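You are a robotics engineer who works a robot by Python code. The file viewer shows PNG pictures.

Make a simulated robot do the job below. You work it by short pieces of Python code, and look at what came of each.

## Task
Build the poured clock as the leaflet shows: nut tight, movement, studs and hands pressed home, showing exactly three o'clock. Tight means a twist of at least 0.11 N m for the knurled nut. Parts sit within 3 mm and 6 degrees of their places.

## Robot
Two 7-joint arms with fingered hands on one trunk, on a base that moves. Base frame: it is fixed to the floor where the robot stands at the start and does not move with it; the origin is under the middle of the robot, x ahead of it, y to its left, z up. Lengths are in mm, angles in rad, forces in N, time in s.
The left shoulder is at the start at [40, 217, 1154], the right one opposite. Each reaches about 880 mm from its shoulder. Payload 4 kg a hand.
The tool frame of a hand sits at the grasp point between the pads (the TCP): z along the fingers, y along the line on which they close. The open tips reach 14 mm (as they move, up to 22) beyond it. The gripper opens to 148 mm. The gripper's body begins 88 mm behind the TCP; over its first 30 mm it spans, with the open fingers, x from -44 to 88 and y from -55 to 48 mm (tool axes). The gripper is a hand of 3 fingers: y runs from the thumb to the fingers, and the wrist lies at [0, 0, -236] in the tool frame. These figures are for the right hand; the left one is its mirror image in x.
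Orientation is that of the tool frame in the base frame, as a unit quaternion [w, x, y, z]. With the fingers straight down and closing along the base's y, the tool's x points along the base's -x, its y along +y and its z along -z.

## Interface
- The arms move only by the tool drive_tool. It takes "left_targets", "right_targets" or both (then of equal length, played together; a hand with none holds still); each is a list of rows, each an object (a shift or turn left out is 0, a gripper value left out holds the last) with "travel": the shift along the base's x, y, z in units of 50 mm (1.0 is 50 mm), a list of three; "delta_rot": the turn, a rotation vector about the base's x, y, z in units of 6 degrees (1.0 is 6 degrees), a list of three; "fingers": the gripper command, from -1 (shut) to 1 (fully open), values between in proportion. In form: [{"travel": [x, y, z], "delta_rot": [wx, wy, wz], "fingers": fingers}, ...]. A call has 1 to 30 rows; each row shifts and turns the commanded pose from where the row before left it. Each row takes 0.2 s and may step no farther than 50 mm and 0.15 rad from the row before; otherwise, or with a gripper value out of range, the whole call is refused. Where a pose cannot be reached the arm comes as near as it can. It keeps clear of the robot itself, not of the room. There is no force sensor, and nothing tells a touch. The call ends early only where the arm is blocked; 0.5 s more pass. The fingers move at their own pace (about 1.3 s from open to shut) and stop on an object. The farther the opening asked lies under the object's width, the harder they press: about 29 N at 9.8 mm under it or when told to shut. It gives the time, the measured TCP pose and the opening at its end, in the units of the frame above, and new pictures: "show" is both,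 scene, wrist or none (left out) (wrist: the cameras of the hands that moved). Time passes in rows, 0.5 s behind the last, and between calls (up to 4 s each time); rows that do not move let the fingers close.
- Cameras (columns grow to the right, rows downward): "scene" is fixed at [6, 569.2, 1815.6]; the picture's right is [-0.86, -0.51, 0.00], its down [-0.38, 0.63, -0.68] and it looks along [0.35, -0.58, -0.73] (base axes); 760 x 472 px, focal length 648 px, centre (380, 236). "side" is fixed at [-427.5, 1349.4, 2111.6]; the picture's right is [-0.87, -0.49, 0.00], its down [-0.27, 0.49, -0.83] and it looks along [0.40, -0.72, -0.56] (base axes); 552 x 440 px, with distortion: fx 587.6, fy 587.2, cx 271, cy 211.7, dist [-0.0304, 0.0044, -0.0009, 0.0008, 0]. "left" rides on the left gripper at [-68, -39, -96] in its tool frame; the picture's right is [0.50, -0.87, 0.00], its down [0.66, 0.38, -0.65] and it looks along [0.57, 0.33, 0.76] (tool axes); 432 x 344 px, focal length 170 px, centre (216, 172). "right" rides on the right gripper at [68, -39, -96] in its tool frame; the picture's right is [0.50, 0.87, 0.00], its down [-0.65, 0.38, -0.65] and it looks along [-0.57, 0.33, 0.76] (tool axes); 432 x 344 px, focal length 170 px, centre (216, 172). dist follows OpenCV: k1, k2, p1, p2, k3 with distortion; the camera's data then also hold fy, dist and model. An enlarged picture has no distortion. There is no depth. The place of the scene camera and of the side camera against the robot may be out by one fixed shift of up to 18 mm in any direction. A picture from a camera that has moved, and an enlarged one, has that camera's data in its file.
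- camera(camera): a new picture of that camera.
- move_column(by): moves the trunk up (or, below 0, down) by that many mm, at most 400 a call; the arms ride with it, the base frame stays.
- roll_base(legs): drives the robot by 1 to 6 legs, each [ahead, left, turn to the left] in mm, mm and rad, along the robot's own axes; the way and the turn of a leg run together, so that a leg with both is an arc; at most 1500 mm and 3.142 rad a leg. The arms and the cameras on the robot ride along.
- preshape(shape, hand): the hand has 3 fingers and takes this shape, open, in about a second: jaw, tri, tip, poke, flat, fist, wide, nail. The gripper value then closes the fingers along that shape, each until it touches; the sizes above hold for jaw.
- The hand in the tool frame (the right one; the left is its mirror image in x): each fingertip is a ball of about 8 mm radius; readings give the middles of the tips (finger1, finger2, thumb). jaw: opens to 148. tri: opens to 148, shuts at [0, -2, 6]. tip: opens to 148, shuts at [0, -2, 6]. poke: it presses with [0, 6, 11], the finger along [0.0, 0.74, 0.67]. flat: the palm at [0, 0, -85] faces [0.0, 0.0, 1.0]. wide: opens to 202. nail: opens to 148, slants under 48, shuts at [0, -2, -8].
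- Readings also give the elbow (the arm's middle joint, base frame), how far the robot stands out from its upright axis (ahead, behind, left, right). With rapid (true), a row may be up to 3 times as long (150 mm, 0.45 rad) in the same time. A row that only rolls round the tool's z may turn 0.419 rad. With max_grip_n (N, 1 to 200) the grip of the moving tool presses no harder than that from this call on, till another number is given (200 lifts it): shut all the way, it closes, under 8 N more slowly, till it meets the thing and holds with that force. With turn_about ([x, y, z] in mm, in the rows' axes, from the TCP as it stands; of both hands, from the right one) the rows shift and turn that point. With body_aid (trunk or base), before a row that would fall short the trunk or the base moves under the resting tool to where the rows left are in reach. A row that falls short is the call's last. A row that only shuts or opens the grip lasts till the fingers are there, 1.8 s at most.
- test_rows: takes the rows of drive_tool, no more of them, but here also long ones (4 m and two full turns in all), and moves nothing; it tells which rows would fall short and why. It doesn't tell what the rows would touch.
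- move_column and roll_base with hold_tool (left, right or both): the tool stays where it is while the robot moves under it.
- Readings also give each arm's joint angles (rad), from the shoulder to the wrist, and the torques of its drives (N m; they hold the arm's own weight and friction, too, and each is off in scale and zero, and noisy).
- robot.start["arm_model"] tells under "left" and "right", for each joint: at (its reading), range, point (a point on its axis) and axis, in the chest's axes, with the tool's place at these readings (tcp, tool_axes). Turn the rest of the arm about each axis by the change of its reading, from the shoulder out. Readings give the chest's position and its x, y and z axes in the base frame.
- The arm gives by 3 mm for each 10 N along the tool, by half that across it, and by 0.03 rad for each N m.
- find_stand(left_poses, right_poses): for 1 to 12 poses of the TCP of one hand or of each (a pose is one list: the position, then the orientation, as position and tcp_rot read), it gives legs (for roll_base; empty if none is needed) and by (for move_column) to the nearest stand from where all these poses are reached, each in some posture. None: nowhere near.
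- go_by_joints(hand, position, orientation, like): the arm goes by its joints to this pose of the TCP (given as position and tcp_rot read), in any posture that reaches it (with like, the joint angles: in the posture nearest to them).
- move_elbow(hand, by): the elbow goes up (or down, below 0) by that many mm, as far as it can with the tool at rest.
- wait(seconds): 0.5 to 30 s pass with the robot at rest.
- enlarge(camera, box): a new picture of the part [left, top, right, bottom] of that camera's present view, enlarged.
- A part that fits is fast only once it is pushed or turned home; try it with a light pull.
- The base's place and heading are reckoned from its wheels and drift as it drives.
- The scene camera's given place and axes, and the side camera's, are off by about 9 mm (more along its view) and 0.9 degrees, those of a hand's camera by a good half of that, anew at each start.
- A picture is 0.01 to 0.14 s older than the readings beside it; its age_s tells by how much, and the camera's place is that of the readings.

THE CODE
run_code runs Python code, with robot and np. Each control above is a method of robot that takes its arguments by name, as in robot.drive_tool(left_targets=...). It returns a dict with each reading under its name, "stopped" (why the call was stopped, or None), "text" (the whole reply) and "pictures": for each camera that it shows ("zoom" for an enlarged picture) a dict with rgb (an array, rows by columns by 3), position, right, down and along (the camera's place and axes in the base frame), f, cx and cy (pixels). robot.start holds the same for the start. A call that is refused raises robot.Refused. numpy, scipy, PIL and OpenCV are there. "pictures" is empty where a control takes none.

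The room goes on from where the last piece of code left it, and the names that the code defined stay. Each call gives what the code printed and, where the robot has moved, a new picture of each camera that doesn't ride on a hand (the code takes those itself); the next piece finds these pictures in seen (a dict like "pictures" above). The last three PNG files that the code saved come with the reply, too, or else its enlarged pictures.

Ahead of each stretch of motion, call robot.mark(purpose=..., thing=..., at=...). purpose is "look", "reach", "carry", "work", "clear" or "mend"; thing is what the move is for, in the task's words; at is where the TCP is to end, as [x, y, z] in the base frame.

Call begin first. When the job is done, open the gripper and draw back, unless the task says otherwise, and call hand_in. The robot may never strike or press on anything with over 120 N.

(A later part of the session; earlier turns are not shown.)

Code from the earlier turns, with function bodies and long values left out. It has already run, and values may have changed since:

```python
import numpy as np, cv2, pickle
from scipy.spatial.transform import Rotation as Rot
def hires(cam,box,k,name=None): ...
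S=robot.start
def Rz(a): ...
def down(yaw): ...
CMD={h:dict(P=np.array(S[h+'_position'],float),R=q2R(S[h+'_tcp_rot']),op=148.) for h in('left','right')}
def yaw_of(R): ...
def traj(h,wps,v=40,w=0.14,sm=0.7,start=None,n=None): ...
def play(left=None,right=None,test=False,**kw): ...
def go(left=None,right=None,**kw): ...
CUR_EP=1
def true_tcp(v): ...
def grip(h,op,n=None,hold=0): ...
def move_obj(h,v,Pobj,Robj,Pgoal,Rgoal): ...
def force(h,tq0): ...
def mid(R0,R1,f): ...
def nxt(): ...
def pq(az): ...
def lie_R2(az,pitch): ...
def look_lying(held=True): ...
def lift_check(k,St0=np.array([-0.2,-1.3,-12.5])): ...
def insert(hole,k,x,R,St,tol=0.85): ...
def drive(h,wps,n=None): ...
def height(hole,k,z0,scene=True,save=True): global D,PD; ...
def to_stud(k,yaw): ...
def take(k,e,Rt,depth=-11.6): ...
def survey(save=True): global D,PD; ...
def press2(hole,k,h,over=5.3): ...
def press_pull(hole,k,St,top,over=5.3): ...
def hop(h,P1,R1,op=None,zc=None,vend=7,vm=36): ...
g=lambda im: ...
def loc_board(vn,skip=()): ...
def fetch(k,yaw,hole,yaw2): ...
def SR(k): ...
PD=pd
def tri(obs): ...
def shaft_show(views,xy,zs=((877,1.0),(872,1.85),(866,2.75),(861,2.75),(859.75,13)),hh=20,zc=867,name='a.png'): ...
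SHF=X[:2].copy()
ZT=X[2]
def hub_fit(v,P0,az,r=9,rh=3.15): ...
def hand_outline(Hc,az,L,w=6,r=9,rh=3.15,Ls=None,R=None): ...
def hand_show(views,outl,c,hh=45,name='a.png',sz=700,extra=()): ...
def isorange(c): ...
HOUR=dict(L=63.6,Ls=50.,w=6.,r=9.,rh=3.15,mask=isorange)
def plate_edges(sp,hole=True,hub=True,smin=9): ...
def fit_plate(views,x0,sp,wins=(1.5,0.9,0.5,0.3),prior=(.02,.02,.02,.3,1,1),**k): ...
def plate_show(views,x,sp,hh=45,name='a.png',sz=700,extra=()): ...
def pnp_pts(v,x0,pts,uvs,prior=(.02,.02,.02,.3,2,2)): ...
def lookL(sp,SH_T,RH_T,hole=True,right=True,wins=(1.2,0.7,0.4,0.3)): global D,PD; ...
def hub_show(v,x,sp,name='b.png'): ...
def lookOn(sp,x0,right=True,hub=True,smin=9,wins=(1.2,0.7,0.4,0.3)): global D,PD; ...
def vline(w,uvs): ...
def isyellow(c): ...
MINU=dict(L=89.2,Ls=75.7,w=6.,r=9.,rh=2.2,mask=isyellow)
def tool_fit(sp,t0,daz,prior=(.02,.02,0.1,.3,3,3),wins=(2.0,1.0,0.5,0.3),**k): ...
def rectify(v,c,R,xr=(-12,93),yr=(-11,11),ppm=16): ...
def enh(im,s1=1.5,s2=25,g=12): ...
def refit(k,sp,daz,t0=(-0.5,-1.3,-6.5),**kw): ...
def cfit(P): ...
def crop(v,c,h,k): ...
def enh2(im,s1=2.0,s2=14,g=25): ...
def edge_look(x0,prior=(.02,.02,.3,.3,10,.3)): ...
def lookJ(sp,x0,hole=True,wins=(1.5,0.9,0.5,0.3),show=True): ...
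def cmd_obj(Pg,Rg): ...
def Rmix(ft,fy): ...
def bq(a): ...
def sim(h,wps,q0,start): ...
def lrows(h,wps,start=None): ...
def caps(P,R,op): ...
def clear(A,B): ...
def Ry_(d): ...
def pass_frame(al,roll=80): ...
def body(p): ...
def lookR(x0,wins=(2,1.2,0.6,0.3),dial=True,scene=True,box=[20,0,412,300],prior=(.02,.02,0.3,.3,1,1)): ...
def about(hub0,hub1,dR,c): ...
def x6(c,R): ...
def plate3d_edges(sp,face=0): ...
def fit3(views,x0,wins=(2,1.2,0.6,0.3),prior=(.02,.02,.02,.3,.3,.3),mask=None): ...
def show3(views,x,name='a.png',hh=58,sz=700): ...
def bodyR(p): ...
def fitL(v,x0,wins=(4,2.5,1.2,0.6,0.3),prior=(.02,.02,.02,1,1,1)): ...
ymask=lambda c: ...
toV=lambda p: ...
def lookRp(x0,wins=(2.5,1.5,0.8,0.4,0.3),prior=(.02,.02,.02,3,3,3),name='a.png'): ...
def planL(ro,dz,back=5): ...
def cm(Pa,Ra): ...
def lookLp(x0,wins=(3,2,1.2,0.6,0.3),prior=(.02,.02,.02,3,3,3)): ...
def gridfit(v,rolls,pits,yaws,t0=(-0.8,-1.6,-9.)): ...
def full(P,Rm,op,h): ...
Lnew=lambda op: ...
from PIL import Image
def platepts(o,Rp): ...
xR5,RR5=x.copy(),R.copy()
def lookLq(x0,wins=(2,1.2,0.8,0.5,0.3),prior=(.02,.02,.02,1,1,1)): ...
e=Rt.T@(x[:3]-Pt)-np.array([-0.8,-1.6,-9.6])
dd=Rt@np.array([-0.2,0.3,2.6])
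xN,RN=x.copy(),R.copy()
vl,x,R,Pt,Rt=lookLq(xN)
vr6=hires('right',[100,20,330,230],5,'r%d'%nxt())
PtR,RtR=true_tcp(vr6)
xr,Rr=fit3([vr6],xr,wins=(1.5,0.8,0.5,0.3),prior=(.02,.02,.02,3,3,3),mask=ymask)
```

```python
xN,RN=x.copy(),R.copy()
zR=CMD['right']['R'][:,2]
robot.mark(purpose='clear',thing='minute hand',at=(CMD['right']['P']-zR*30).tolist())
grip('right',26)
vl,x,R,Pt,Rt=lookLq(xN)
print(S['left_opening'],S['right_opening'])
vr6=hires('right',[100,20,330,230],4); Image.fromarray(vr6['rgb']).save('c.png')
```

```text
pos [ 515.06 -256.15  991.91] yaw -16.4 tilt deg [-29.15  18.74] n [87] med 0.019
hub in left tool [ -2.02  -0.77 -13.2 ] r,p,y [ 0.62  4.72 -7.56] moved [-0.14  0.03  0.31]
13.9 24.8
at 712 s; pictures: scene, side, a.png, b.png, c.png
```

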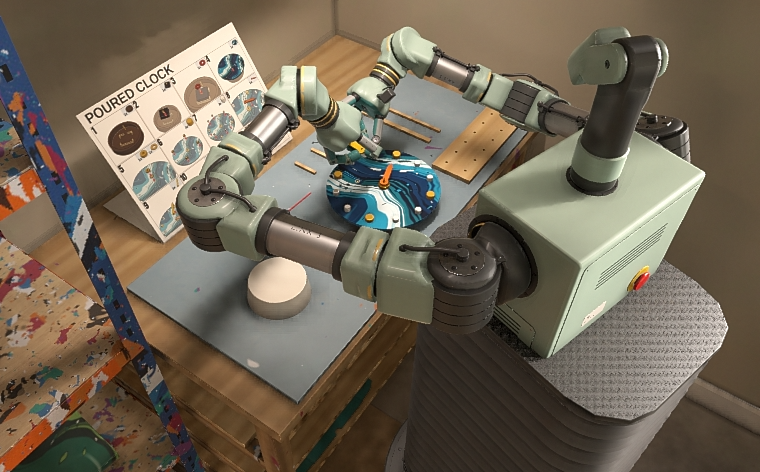

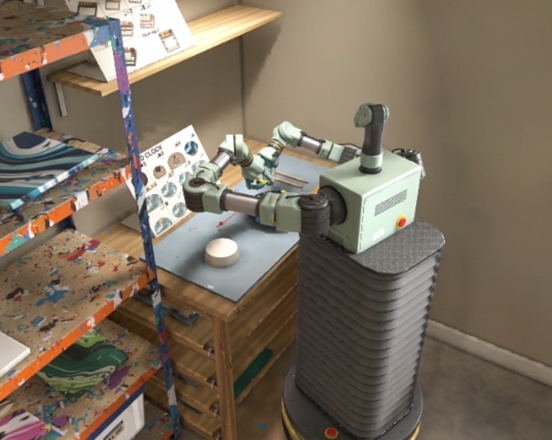

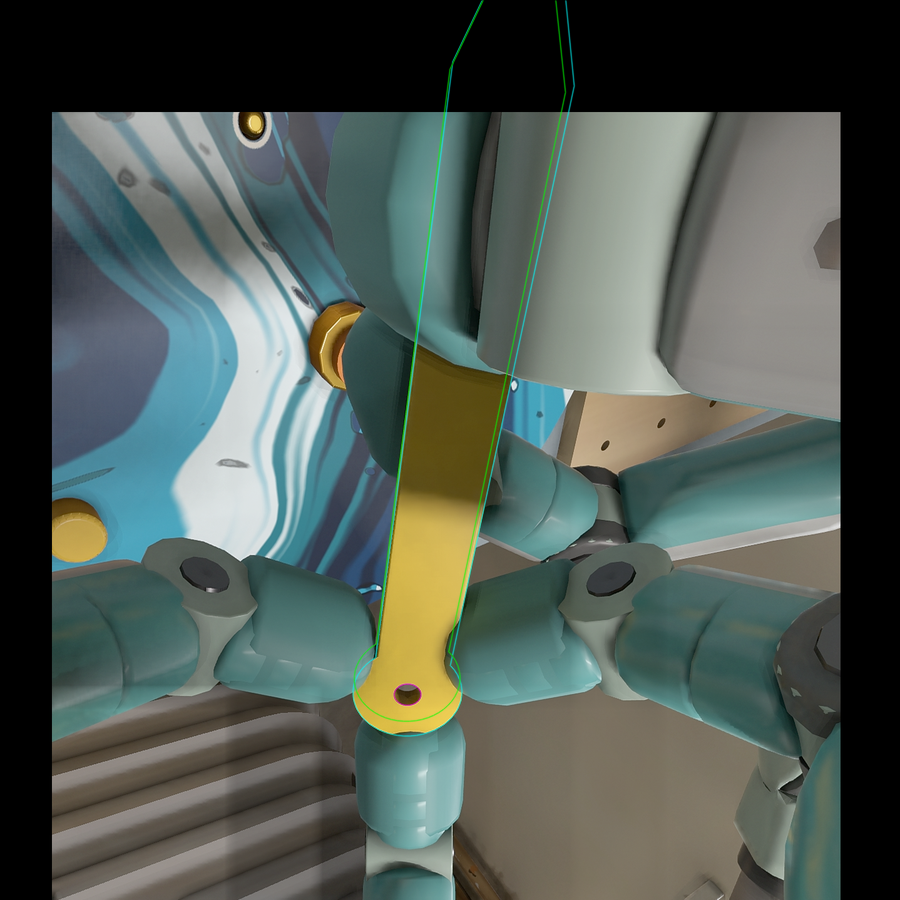

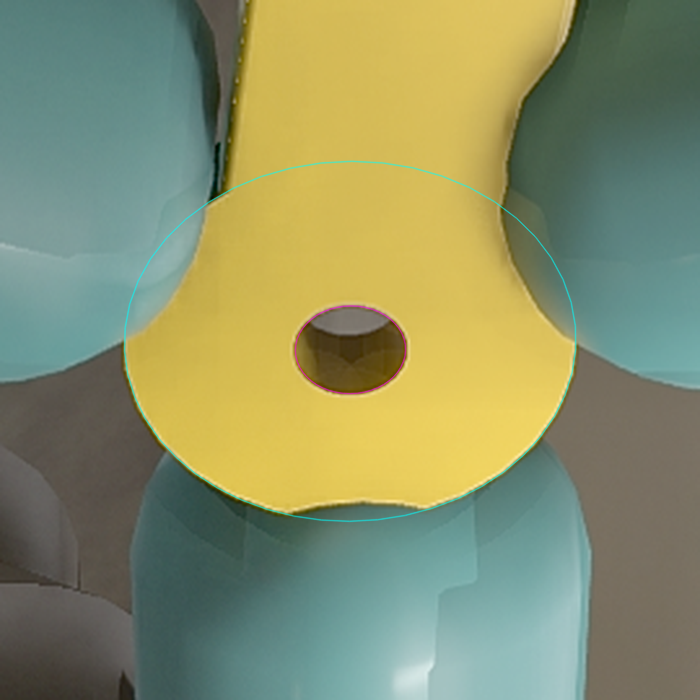

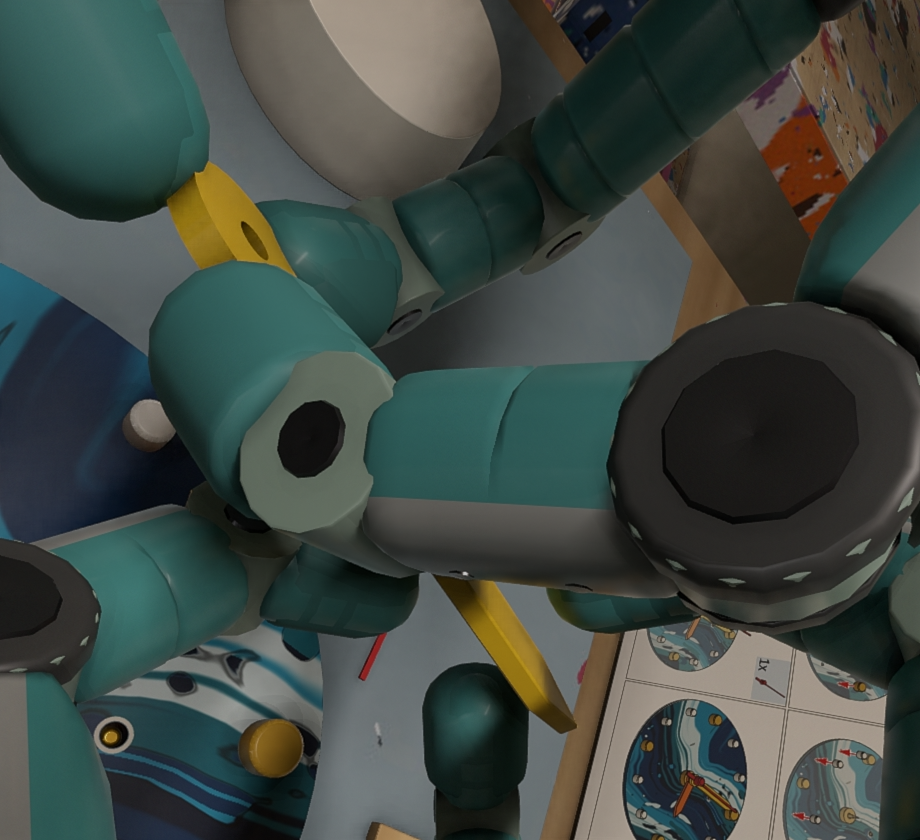

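```python
xN,RN=x.copy(),R.copy(); oL=xN[:3]
vr7=hires('right',[200,150,230,180],1); vr7['ep']=CUR_EP; vr7['e']=np.zeros(6); PtR,RtR=true_tcp(vr7)
offR=oL-xR5[:3]   # left's reckoning minus right's
PLr=platepts(oL-offR,RN); LHr=full(Pt-offR,Rt,16,'left')
c=CMD['right']; zR=c['R'][:,2]; Rrest=down(-28); Prest=np.array([350,-440,865.])
wR=[dict(P=c['P']-zR*22-RN[:,2]*0.5,v=8),dict(P=c['P']-zR*62,v=20),dict(P=np.array([490,-420,1000.]),R=mid(c['R'],Rrest,0.45),v=34),dict(P=np.array([375,-440,910.]),R=mid(c['R'],Rrest,0.95),v=34),dict(P=Prest,R=Rrest,v=22)]
tR,out,worst,zmin=sim('right',wR,S['right_joint angles'],c)
print(len(tR),worst,zmin,out[-1][0].round(2))
print([round(clear(full(p['P'],p['R'],p['op'],'right'),PLr),1) for p in tR[:10]],[round(clear(full(p['P'],p['R'],p['op'],'right'),LHr)) for p in tR])
print(play(right=tR,test=True))
# left goal
a12=PD[3]; Rgoal=Rz(a12); Pgoal=np.r_[SHF,ZT+11]
g=move_obj('left',vl,oL,RN,Pgoal,Rgoal); print(g['P'],g['R'].round(2),yaw_of(g['R']),np.degrees(a12))
c=CMD['left']
wL=[dict(P=c['P']*0.5+0.5*g['P']+[0,0,5],R=mid(c['R'],g['R'],0.65),v=14,w=0.09),dict(P=g['P']+[0,0,14],R=g['R'],v=14,w=0.09),dict(P=g['P'],v=8)]
tL,out,worst,zmin=sim('left',wL,S['left_joint angles'],c); print(len(tL),worst,zmin,out[-1][0].round(2))
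loc=Rt.T@(oL-Pt); Rl=Rt.T@RN
print('tip z',[round((p['P']+p['R']@(loc+Rl@[89,0,-4]))[2]) for p in tL])
```

```text
19 0.2416034682167556 1017.7064929559973 [ 1.09  0.77 -1.13  2.16  2.18 -2.31  0.69]
[np.float64(4.8), np.float64(4.4), np.float64(5.7), np.float64(12.9), np.float64(27.3), np.float64(44.2), np.float64(61.7), np.float64(81.0), np.float64(100.5), np.float64(114.5)] [18, 19, 20, 20, 22, 28, 36, 50, 68, 87, 101, 116, 132, 142, 149, 155, 159, 163, 164]
True
[ 496.29 -324.08  875.64] [[-0.62 -0.78  0.08]
 [-0.78  0.62  0.01]
 [-0.06 -0.05 -1.  ]] 51.64772215251361 14.217911474520978
14 0.4723540892623694 1055.7588516252415 [ 1.63  0.07 -1.81  1.49 -2.06  1.65  0.61]
tip z [973, 967, 960, 953, 947, 941, 934, 926, 917, 909, 900, 893, 887, 885]
at 712 s; pictures: scene, side, 8738_zoom.png
```

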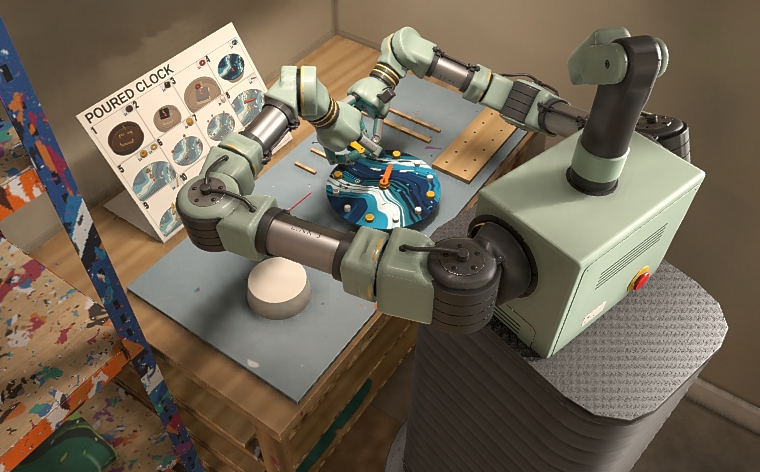

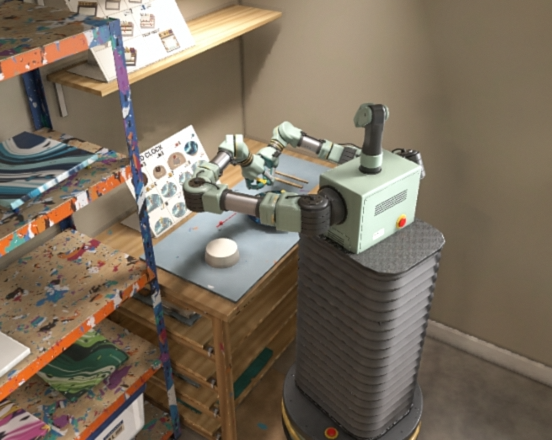

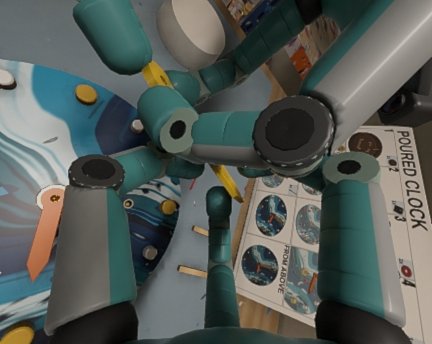

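```python
DL=10
tL2=[dict(CMD['left'])]*DL+tL
n=max(len(tL2),len(tR)); A=tL2+[tL2[-1]]*(n-len(tL2)); B=tR+[tR[-1]]*(n-len(tR))
cl=[round(clear(full(a['P'],a['R'],16,'left'),full(b['P'],b['R'],b['op'],'right'))) for a,b in zip(A,B)]; print(cl)
assert min(cl[DL:])>50
robot.mark(purpose='clear',thing='minute hand',at=Prest.tolist())
go(right=tR[:DL])
vl,x,R,Pt,Rt=lookLq(xN)
ok=abs((Rt.T@(x[:3]-Pt))[2]+13.1)<1.0 and np.degrees(Rot.from_matrix(R@RN.T).magnitude())<3
print(ok)
```

```text
[19, 19, 19, 20, 23, 30, 39, 54, 72, 91, 104, 114, 122, 124, 127, 117, 109, 100, 92, 84, 75, 70, 69, 69]
pos [ 514.8  -256.35  991.49] yaw -19.2 tilt deg [-28.39  19.66] n [111] med 0.037
hub in left tool [ -1.79  -0.64 -12.74] r,p,y [  0.82   5.79 -10.07] moved [-0.27 -0.2  -0.42]
True
at 715 s; pictures: scene, side, a.png, b.png
```

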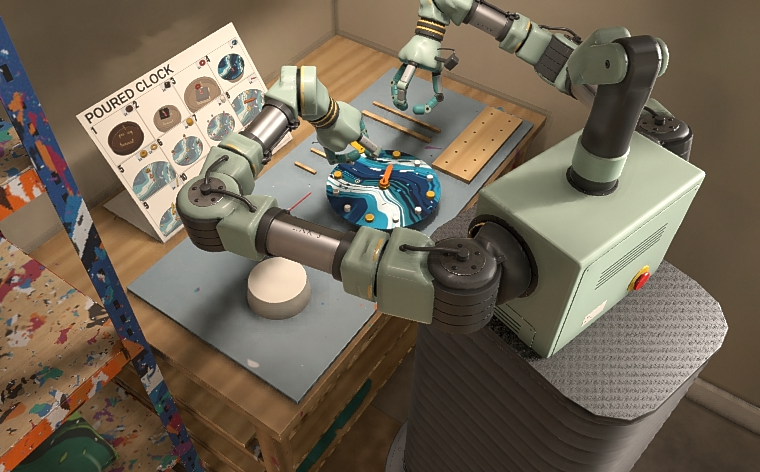

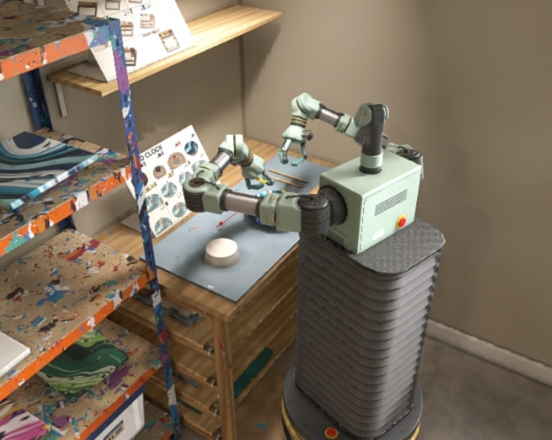

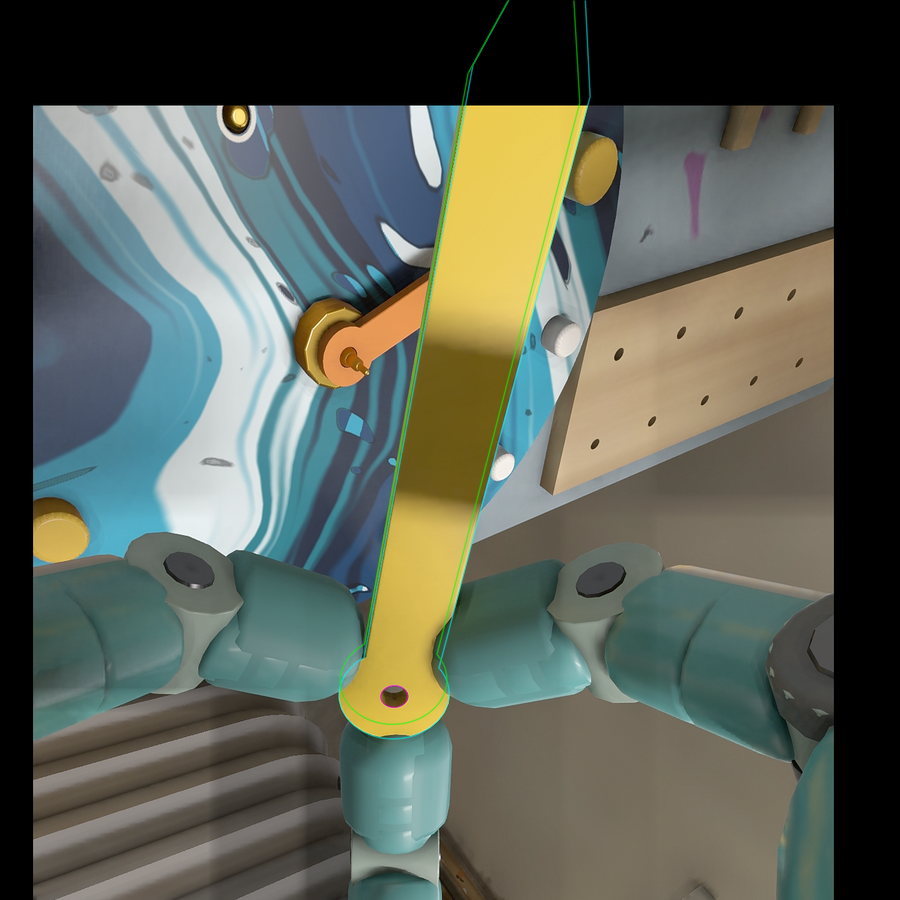

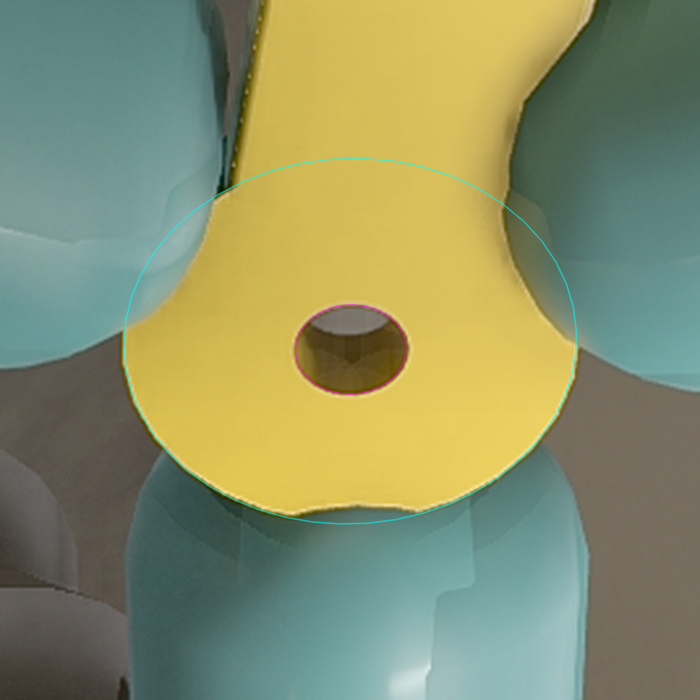

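```python
xN,RN=x.copy(),R.copy(); oL=xN[:3]
g=move_obj('left',vl,oL,RN,Pgoal,Rz(a12+np.radians(1)))
c=CMD['left']
wL=[dict(P=c['P']*0.5+0.5*g['P']+[0,0,5],R=mid(c['R'],g['R'],0.65),v=14,w=0.09),dict(P=g['P']+[0,0,14],R=g['R'],v=14,w=0.09),dict(P=g['P'],v=8)]
tL=traj('left',wL)
robot.mark(purpose='carry',thing='minute hand',at=g['P'].tolist())
go(left=tL,right=tR[DL:])
print(S['left_opening'],S['right_joint angles'])
v,x,R,Pt,Rt=lookJ(dict(MINU,mask=ymask),x6(Pgoal,Rz(a12)),wins=(2.5,1.5,0.9,0.5,0.3))
```

```text
15.8 [1.094, 0.775, -1.136, 2.185, 2.182, -2.321, 0.724]
l295 n 20 med 0.08 max 1.14 e [-0.31 -1.31 -0.17  1.59 -0.77  2.97]
pos [ 496.96 -322.67  890.53] yaw 15.9 tilt deg [-3.55 -4.83] n [121] med 0.022
pos [ 496.68 -322.79  890.17] yaw 15.9 tilt deg [-3.25 -5.17] n [120, 51] med 0.032
cmd-true [-0.1   0.29  0.01] hub-shaft [-0.03 -1.66] z 890.17 angle from 12: -1.67 in tool [ -2.14   0.08 -13.9 ]
at 718 s; pictures: scene, side, b.png, a.png
```

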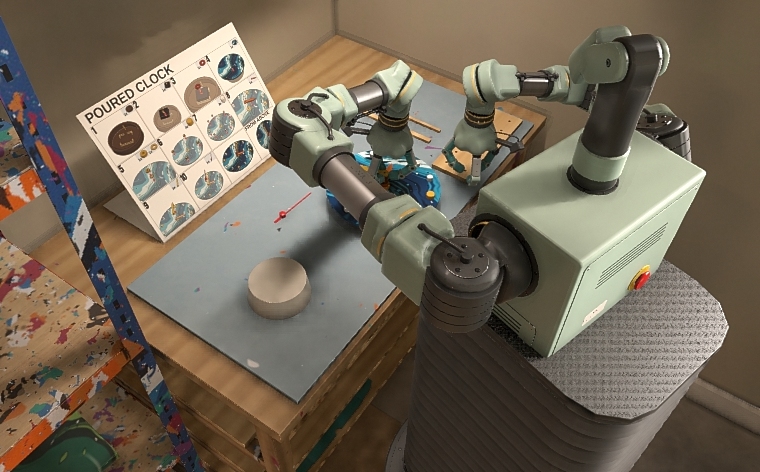

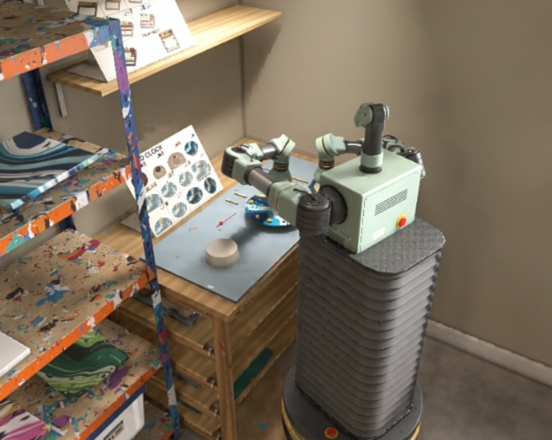

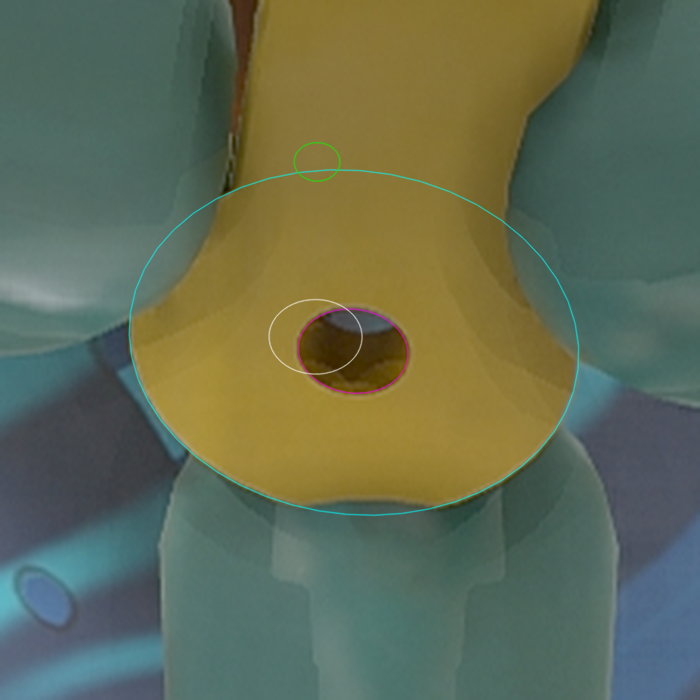

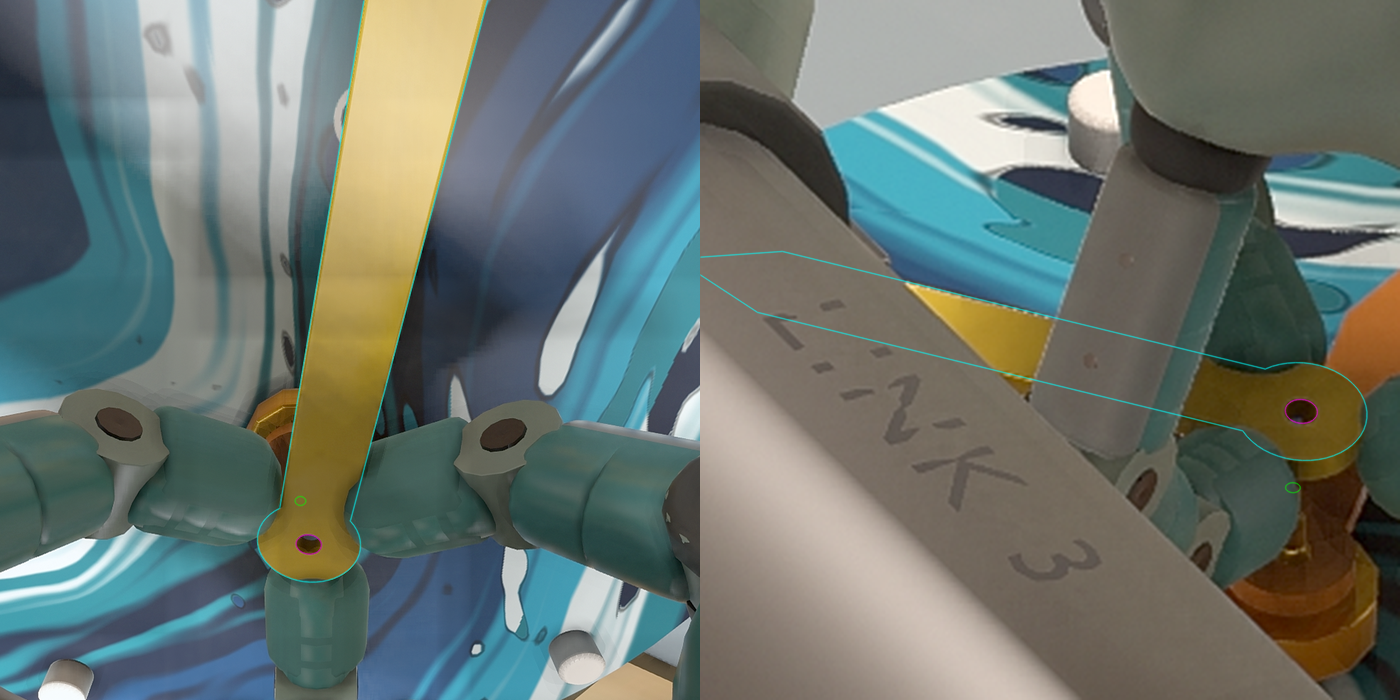

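```python
MY=dict(MINU,mask=ymask)
aIn=a12+np.radians(8)
Pg=np.r_[SHF,882.6]
g=move_obj('left',v,x[:3],R,Pg,Rz(aIn))
robot.mark(purpose='carry',thing='minute hand',at=(g['P']-[0,0,8]).tolist())
c=CMD['left']
go(left=traj('left',[dict(P=g['P']+[0,0,3],R=g['R'],v=5,w=0.08),dict(P=g['P'],v=4)],sm=0.5))
v,x,R,Pt,Rt=lookJ(MY,x6(Pg,Rz(aIn)),wins=(2.,1.5,0.9,0.5,0.3)); print(S['left_opening'])
```

```text
l296 n 16 med 0.14 max 0.65 e [0.23 0.19 0.1  1.76 0.53 0.93]
pos [ 497.22 -320.96  883.41] yaw 21.7 tilt deg [1.72 1.87] n [122] med 0.023
pos [ 496.91 -321.12  883.03] yaw 21.7 tilt deg [2.05 1.55] n [122, 48] med 0.055
cmd-true [ 0.15  0.21 -0.84] hub-shaft [0.21 0.02] z 883.03 angle from 12: -7.49 in tool [ -2.23  -0.45 -13.49]
15.2
at 719 s; pictures: scene, side, b.png, a.png
```

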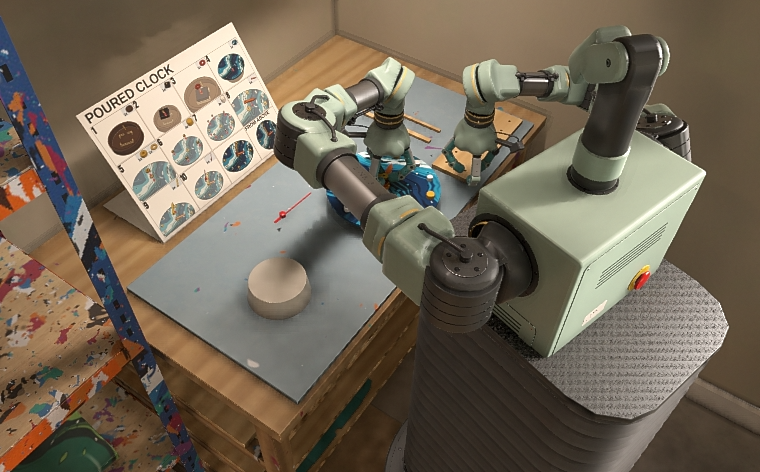

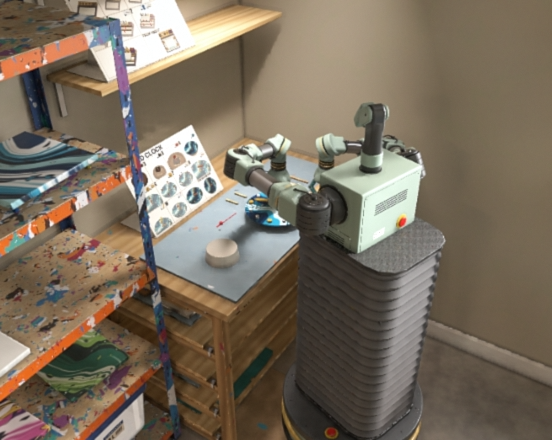

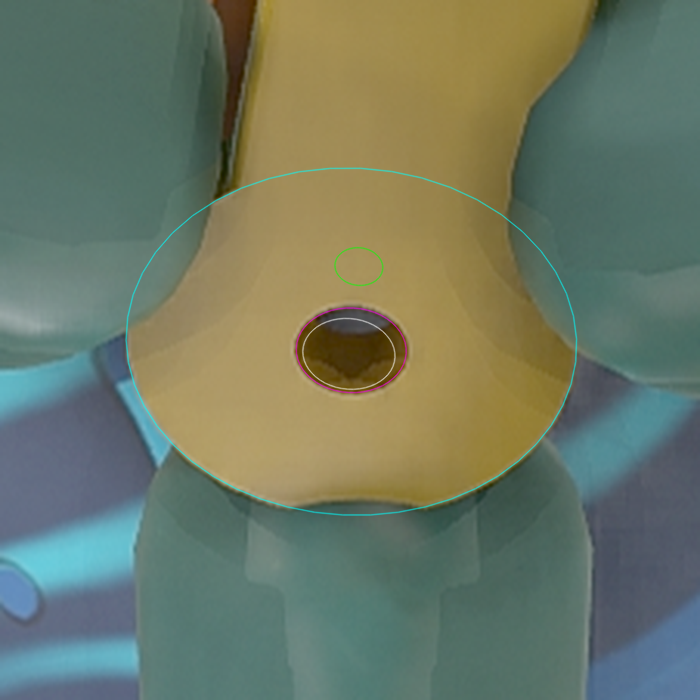

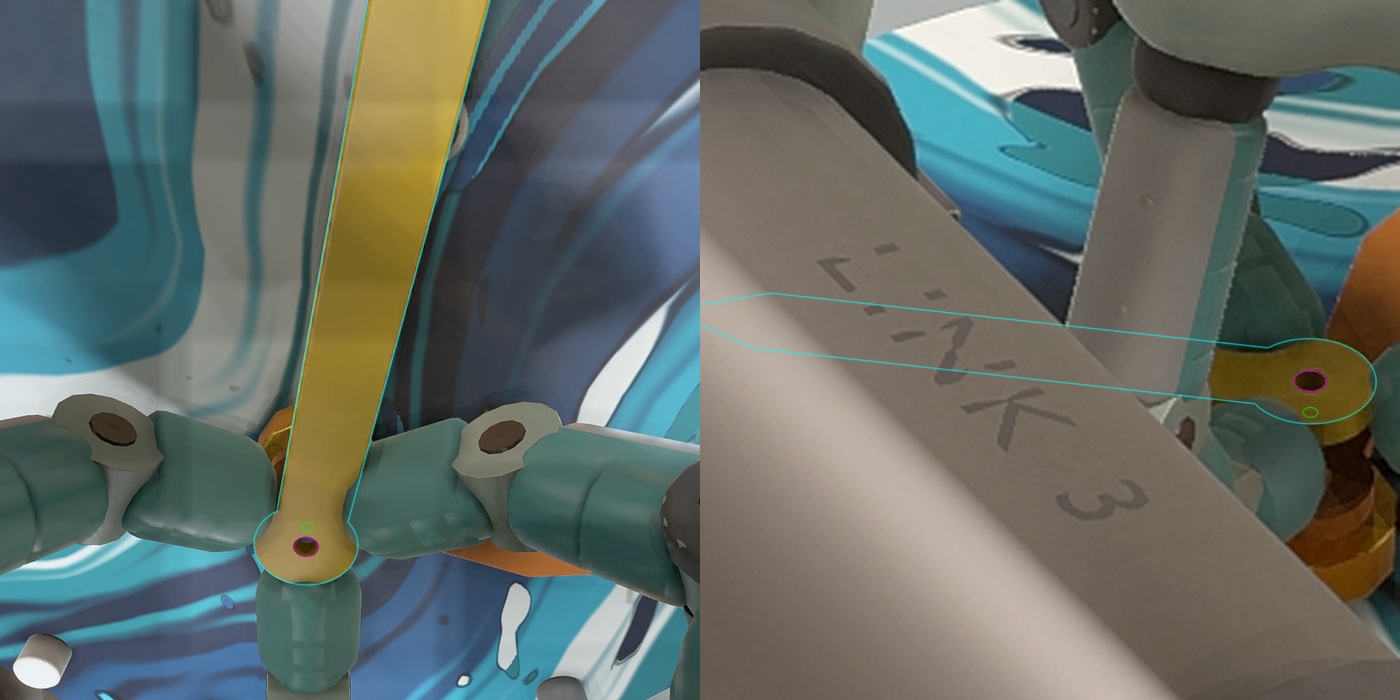

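```python
Pg=np.r_[SHF,876.6]
g=move_obj('left',v,x[:3],R,Pg,mid(R,Rz(aIn),0.6))
go(left=traj('left',[dict(P=g['P'],R=g['R'],v=3)],sm=0.4))
v,x,R,Pt,Rt=lookJ(MY,x6(Pg,Rz(aIn)),wins=(1.5,0.9,0.5,0.3)); print(S['left_opening'])
```

```text
l297 n 16 med 0.15 max 0.57 e [ 0.38 -0.79  0.36 -0.41 -0.93  2.62]
pos [ 497.66 -320.39  876.83] yaw 22.2 tilt deg [0.87 0.73] n [123] med 0.026
pos [ 497.35 -320.57  876.47] yaw 22.3 tilt deg [1.  0.5] n [122, 51] med 0.050
cmd-true [-0.56 -0.45 -0.7 ] hub-shaft [0.64 0.57] z 876.47 angle from 12: -8.04 in tool [ -2.19  -0.43 -13.48]
15.1
at 720 s; pictures: scene, side, b.png, a.png
```

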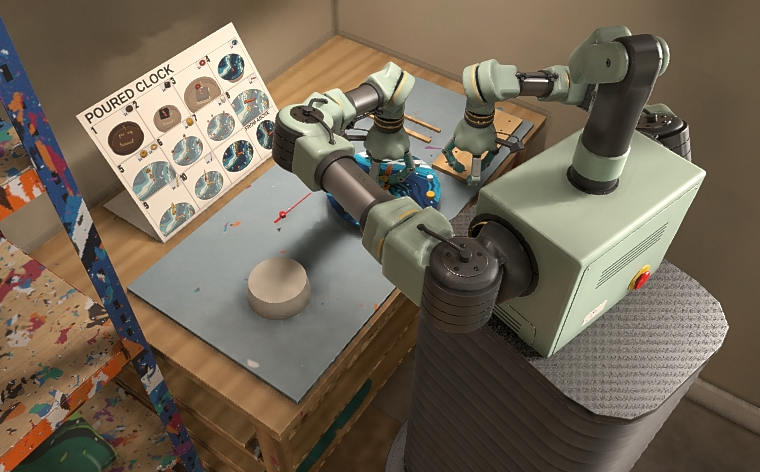

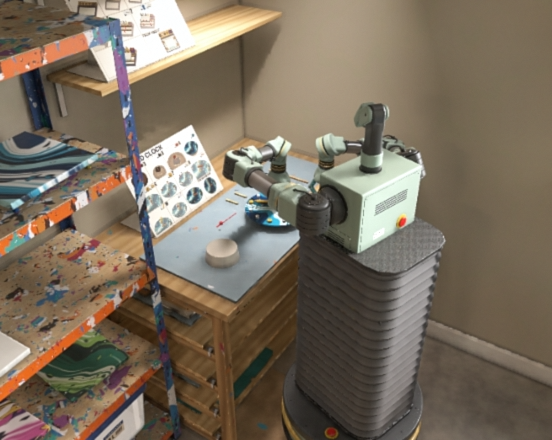

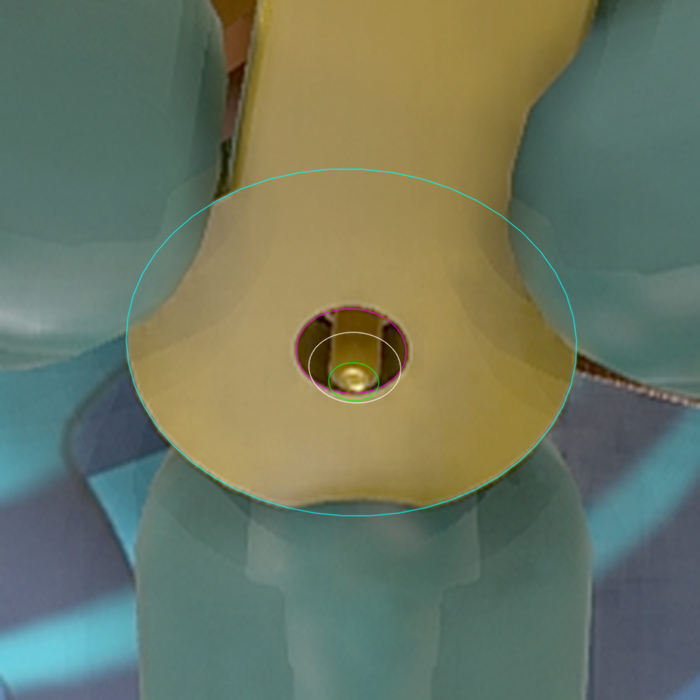

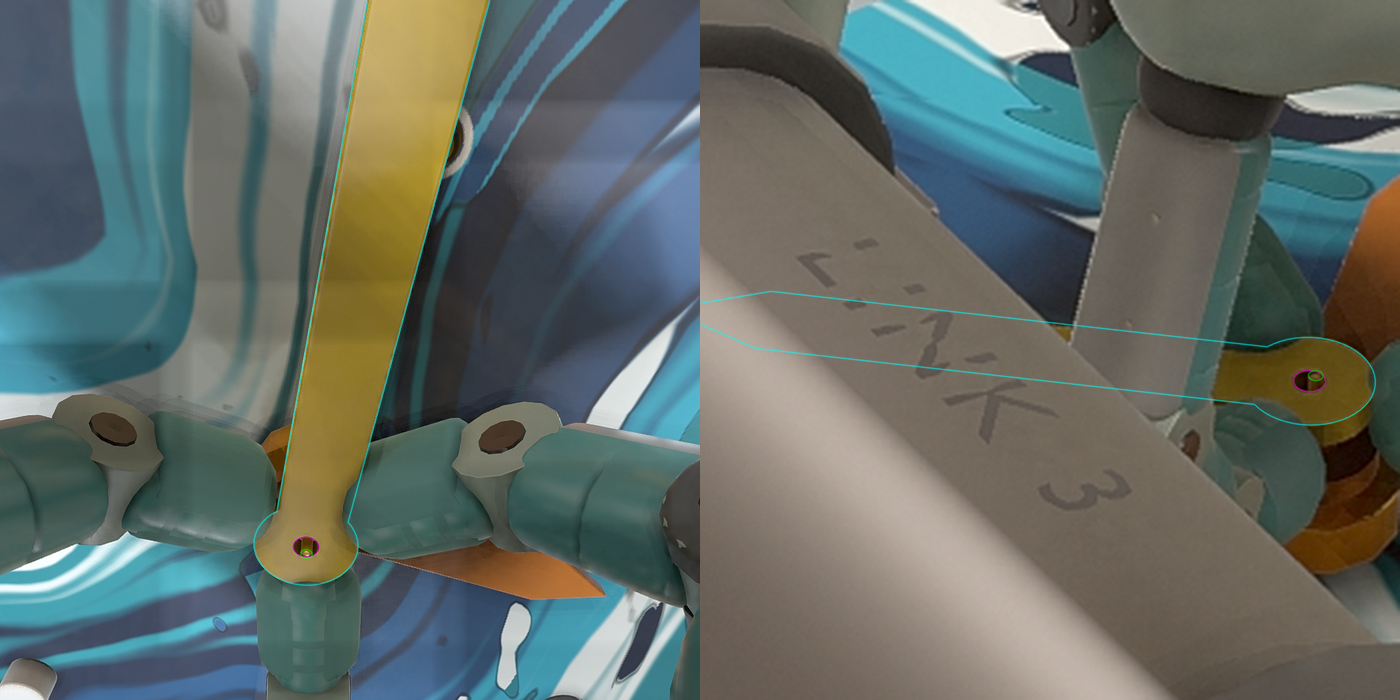

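```python
print(HOUR)
aH=PD[3]-np.radians(89.5)
def hourpts():
    X=[]
    for xx in np.arange(0,40,0.5):
        for yy in np.arange(-HOUR['w'],HOUR['w']+0.1,0.5): X.append([xx,yy,0])
    for a in np.arange(0,360,4): X.append([HOUR['r']*np.cos(np.radians(a)),HOUR['r']*np.sin(np.radians(a)),0])
    X=np.array(X)@Rz(aH).T+np.r_[SHF,865.4]; return X,np.zeros(len(X))
HP=hourpts()
def balls(P,Rm,op,c=(-1.5,-1.0)):
    return P+np.array([[c[0]+(op/2+8)*np.cos(np.radians(a)),c[1]+(op/2+8)*np.sin(np.radians(a)),-10.7] for a in(30,150,270)])@Rm.T,np.full(3,8.)
for zz in (875,874.5,874,873.5):
    dR=Rz(aIn)@R.T; Pn=np.r_[SHF,zz]+dR@(Pt-x[:3]); print(zz,clear(balls(Pn,dR@Rt,15),HP),clear(balls(Pn,dR@Rt,24),HP))
Pg=np.r_[SHF,874.2]
g=move_obj('left',v,x[:3],R,Pg,mid(R,Rz(aIn),0.3))
tq0=np.array(S['left_joint torques'])
go(left=[dict(P=np.r_[g['P'][:2],CMD['left']['P'][2]-0.5],R=g['R'],op=0),dict(P=g['P']+[0,0,0.9],R=g['R'],op=0),dict(P=g['P'],R=g['R'],op=0)])
v,x,R,Pt,Rt=lookJ(MY,x6(Pg,Rz(aIn)),wins=(1.5,0.9,0.5,0.3)); print(S['left_opening'],force('left',tq0))
```

```text
{'L': 63.6, 'Ls': 50.0, 'w': 6.0, 'r': 9.0, 'rh': 3.15, 'mask': <function isorange at 0x7f223d228540>}
875 0.7189307455732177 3.07775426840524
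874.5 0.33212711523565375 2.775207863243418
874 -0.04205232595812447 2.4877819085369577
873.5 -0.4017422983205039 2.216752626249077
l298 n 16 med 0.13 max 0.71 e [-0.99 -0.25  1.12  0.36 -2.36  2.98]
pos [ 496.33 -320.88  875.96] yaw 23.7 tilt deg [ 0.87 -1.33] n [120] med 0.025
pos [ 496.05 -321.02  875.6 ] yaw 23.7 tilt deg [ 1.15 -1.6 ] n [119, 51] med 0.045
cmd-true [-0.1  -0.85 -2.03] hub-shaft [-0.65  0.11] z 875.60 angle from 12: -9.46 in tool [ -1.83  -0.47 -13.58]
15.2 [-0.8   2.26  3.94]
at 721 s; pictures: scene, side, b.png, a.png
```

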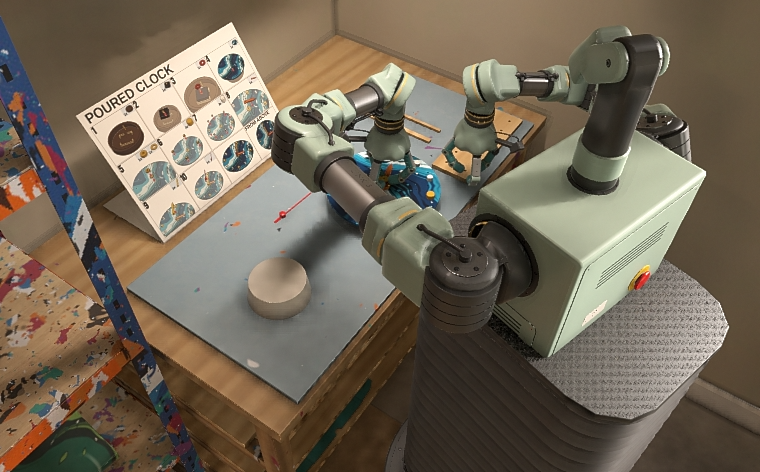

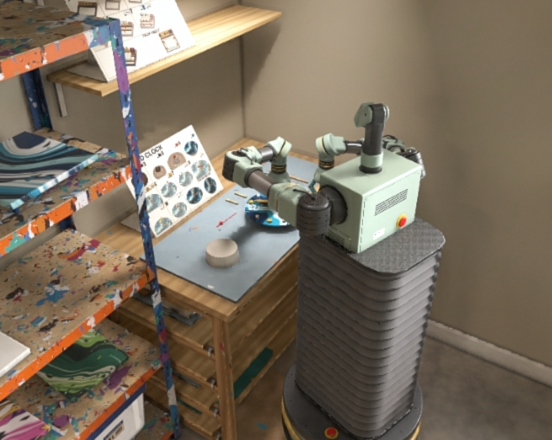

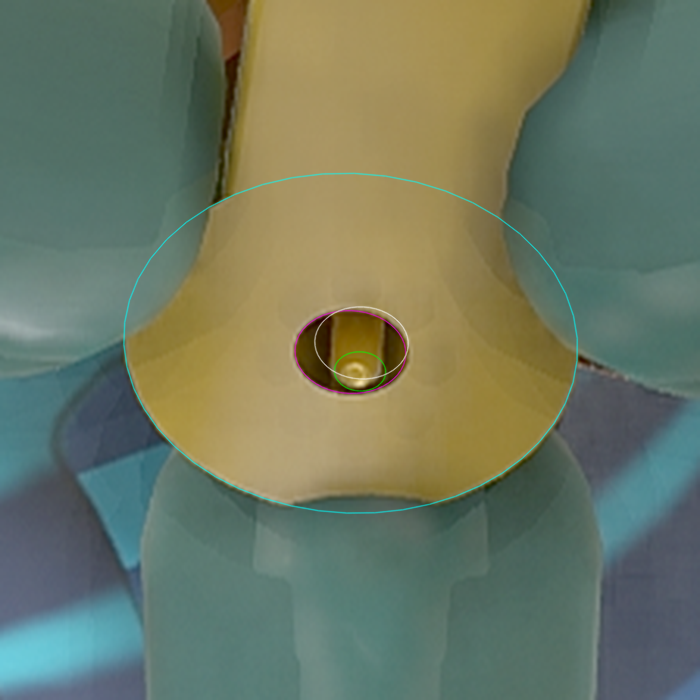

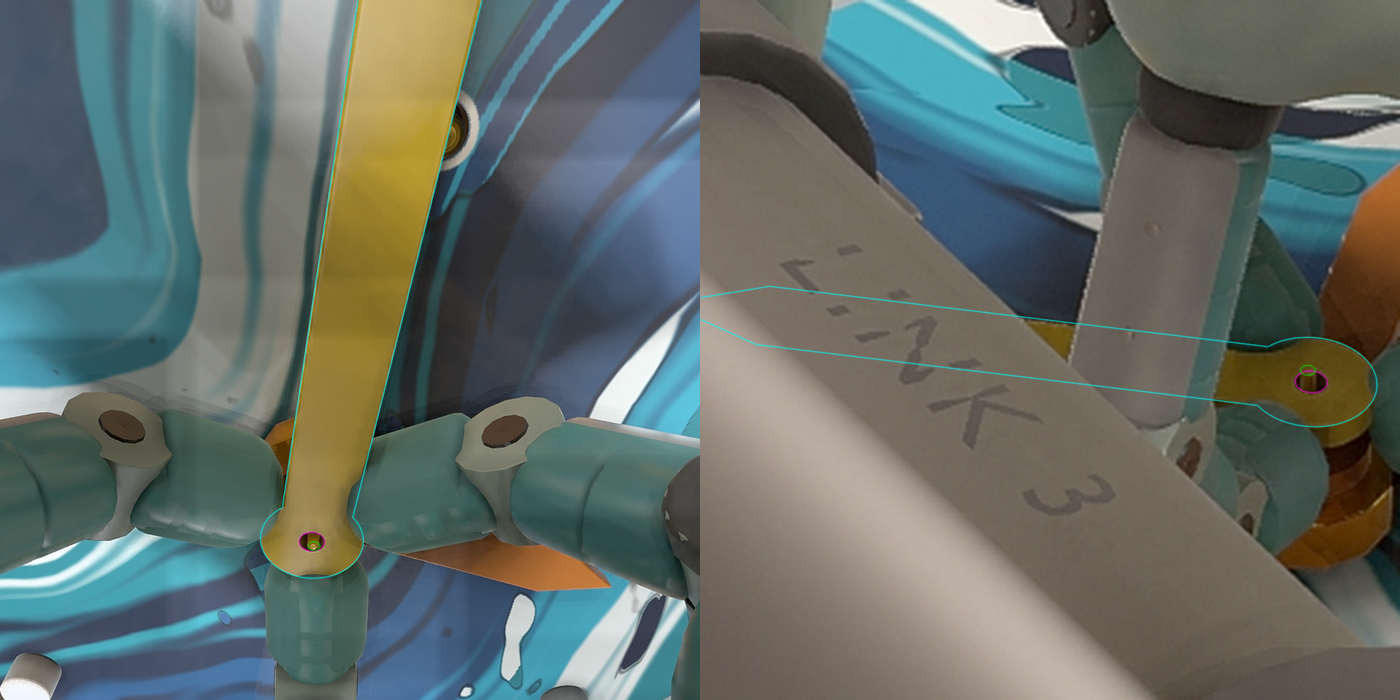

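```python
c=CMD['left']; d=np.r_[SHF-x[:2],0]
go(left=[dict(P=c['P']+d*0.9+[0,0,0.7],R=c['R'],op=0),dict(P=c['P']+d*0.9+[0,0,0.2],R=c['R'],op=0)])
v,x,R,Pt,Rt=lookJ(MY,x,wins=(1.5,0.9,0.5,0.3)); print(S['left_opening'],force('left',tq0))
```

```text
l299 n 16 med 0.12 max 0.73 e [-0.85 -0.3   0.9   0.56 -2.23  3.13]
pos [ 496.59 -320.84  875.77] yaw 23.5 tilt deg [-0.47 -0.32] n [116] med 0.022
pos [ 496.36 -320.96  875.5 ] yaw 23.5 tilt deg [-0.4  -0.49] n [117, 52] med 0.024
cmd-true [ 0.23 -0.79 -1.5 ] hub-shaft [-0.34  0.17] z 875.50 angle from 12: -9.31 in tool [ -2.07  -0.41 -13.79]
15.3 [0.55 1.07 1.23]
at 722 s; pictures: scene, side, b.png, a.png
```

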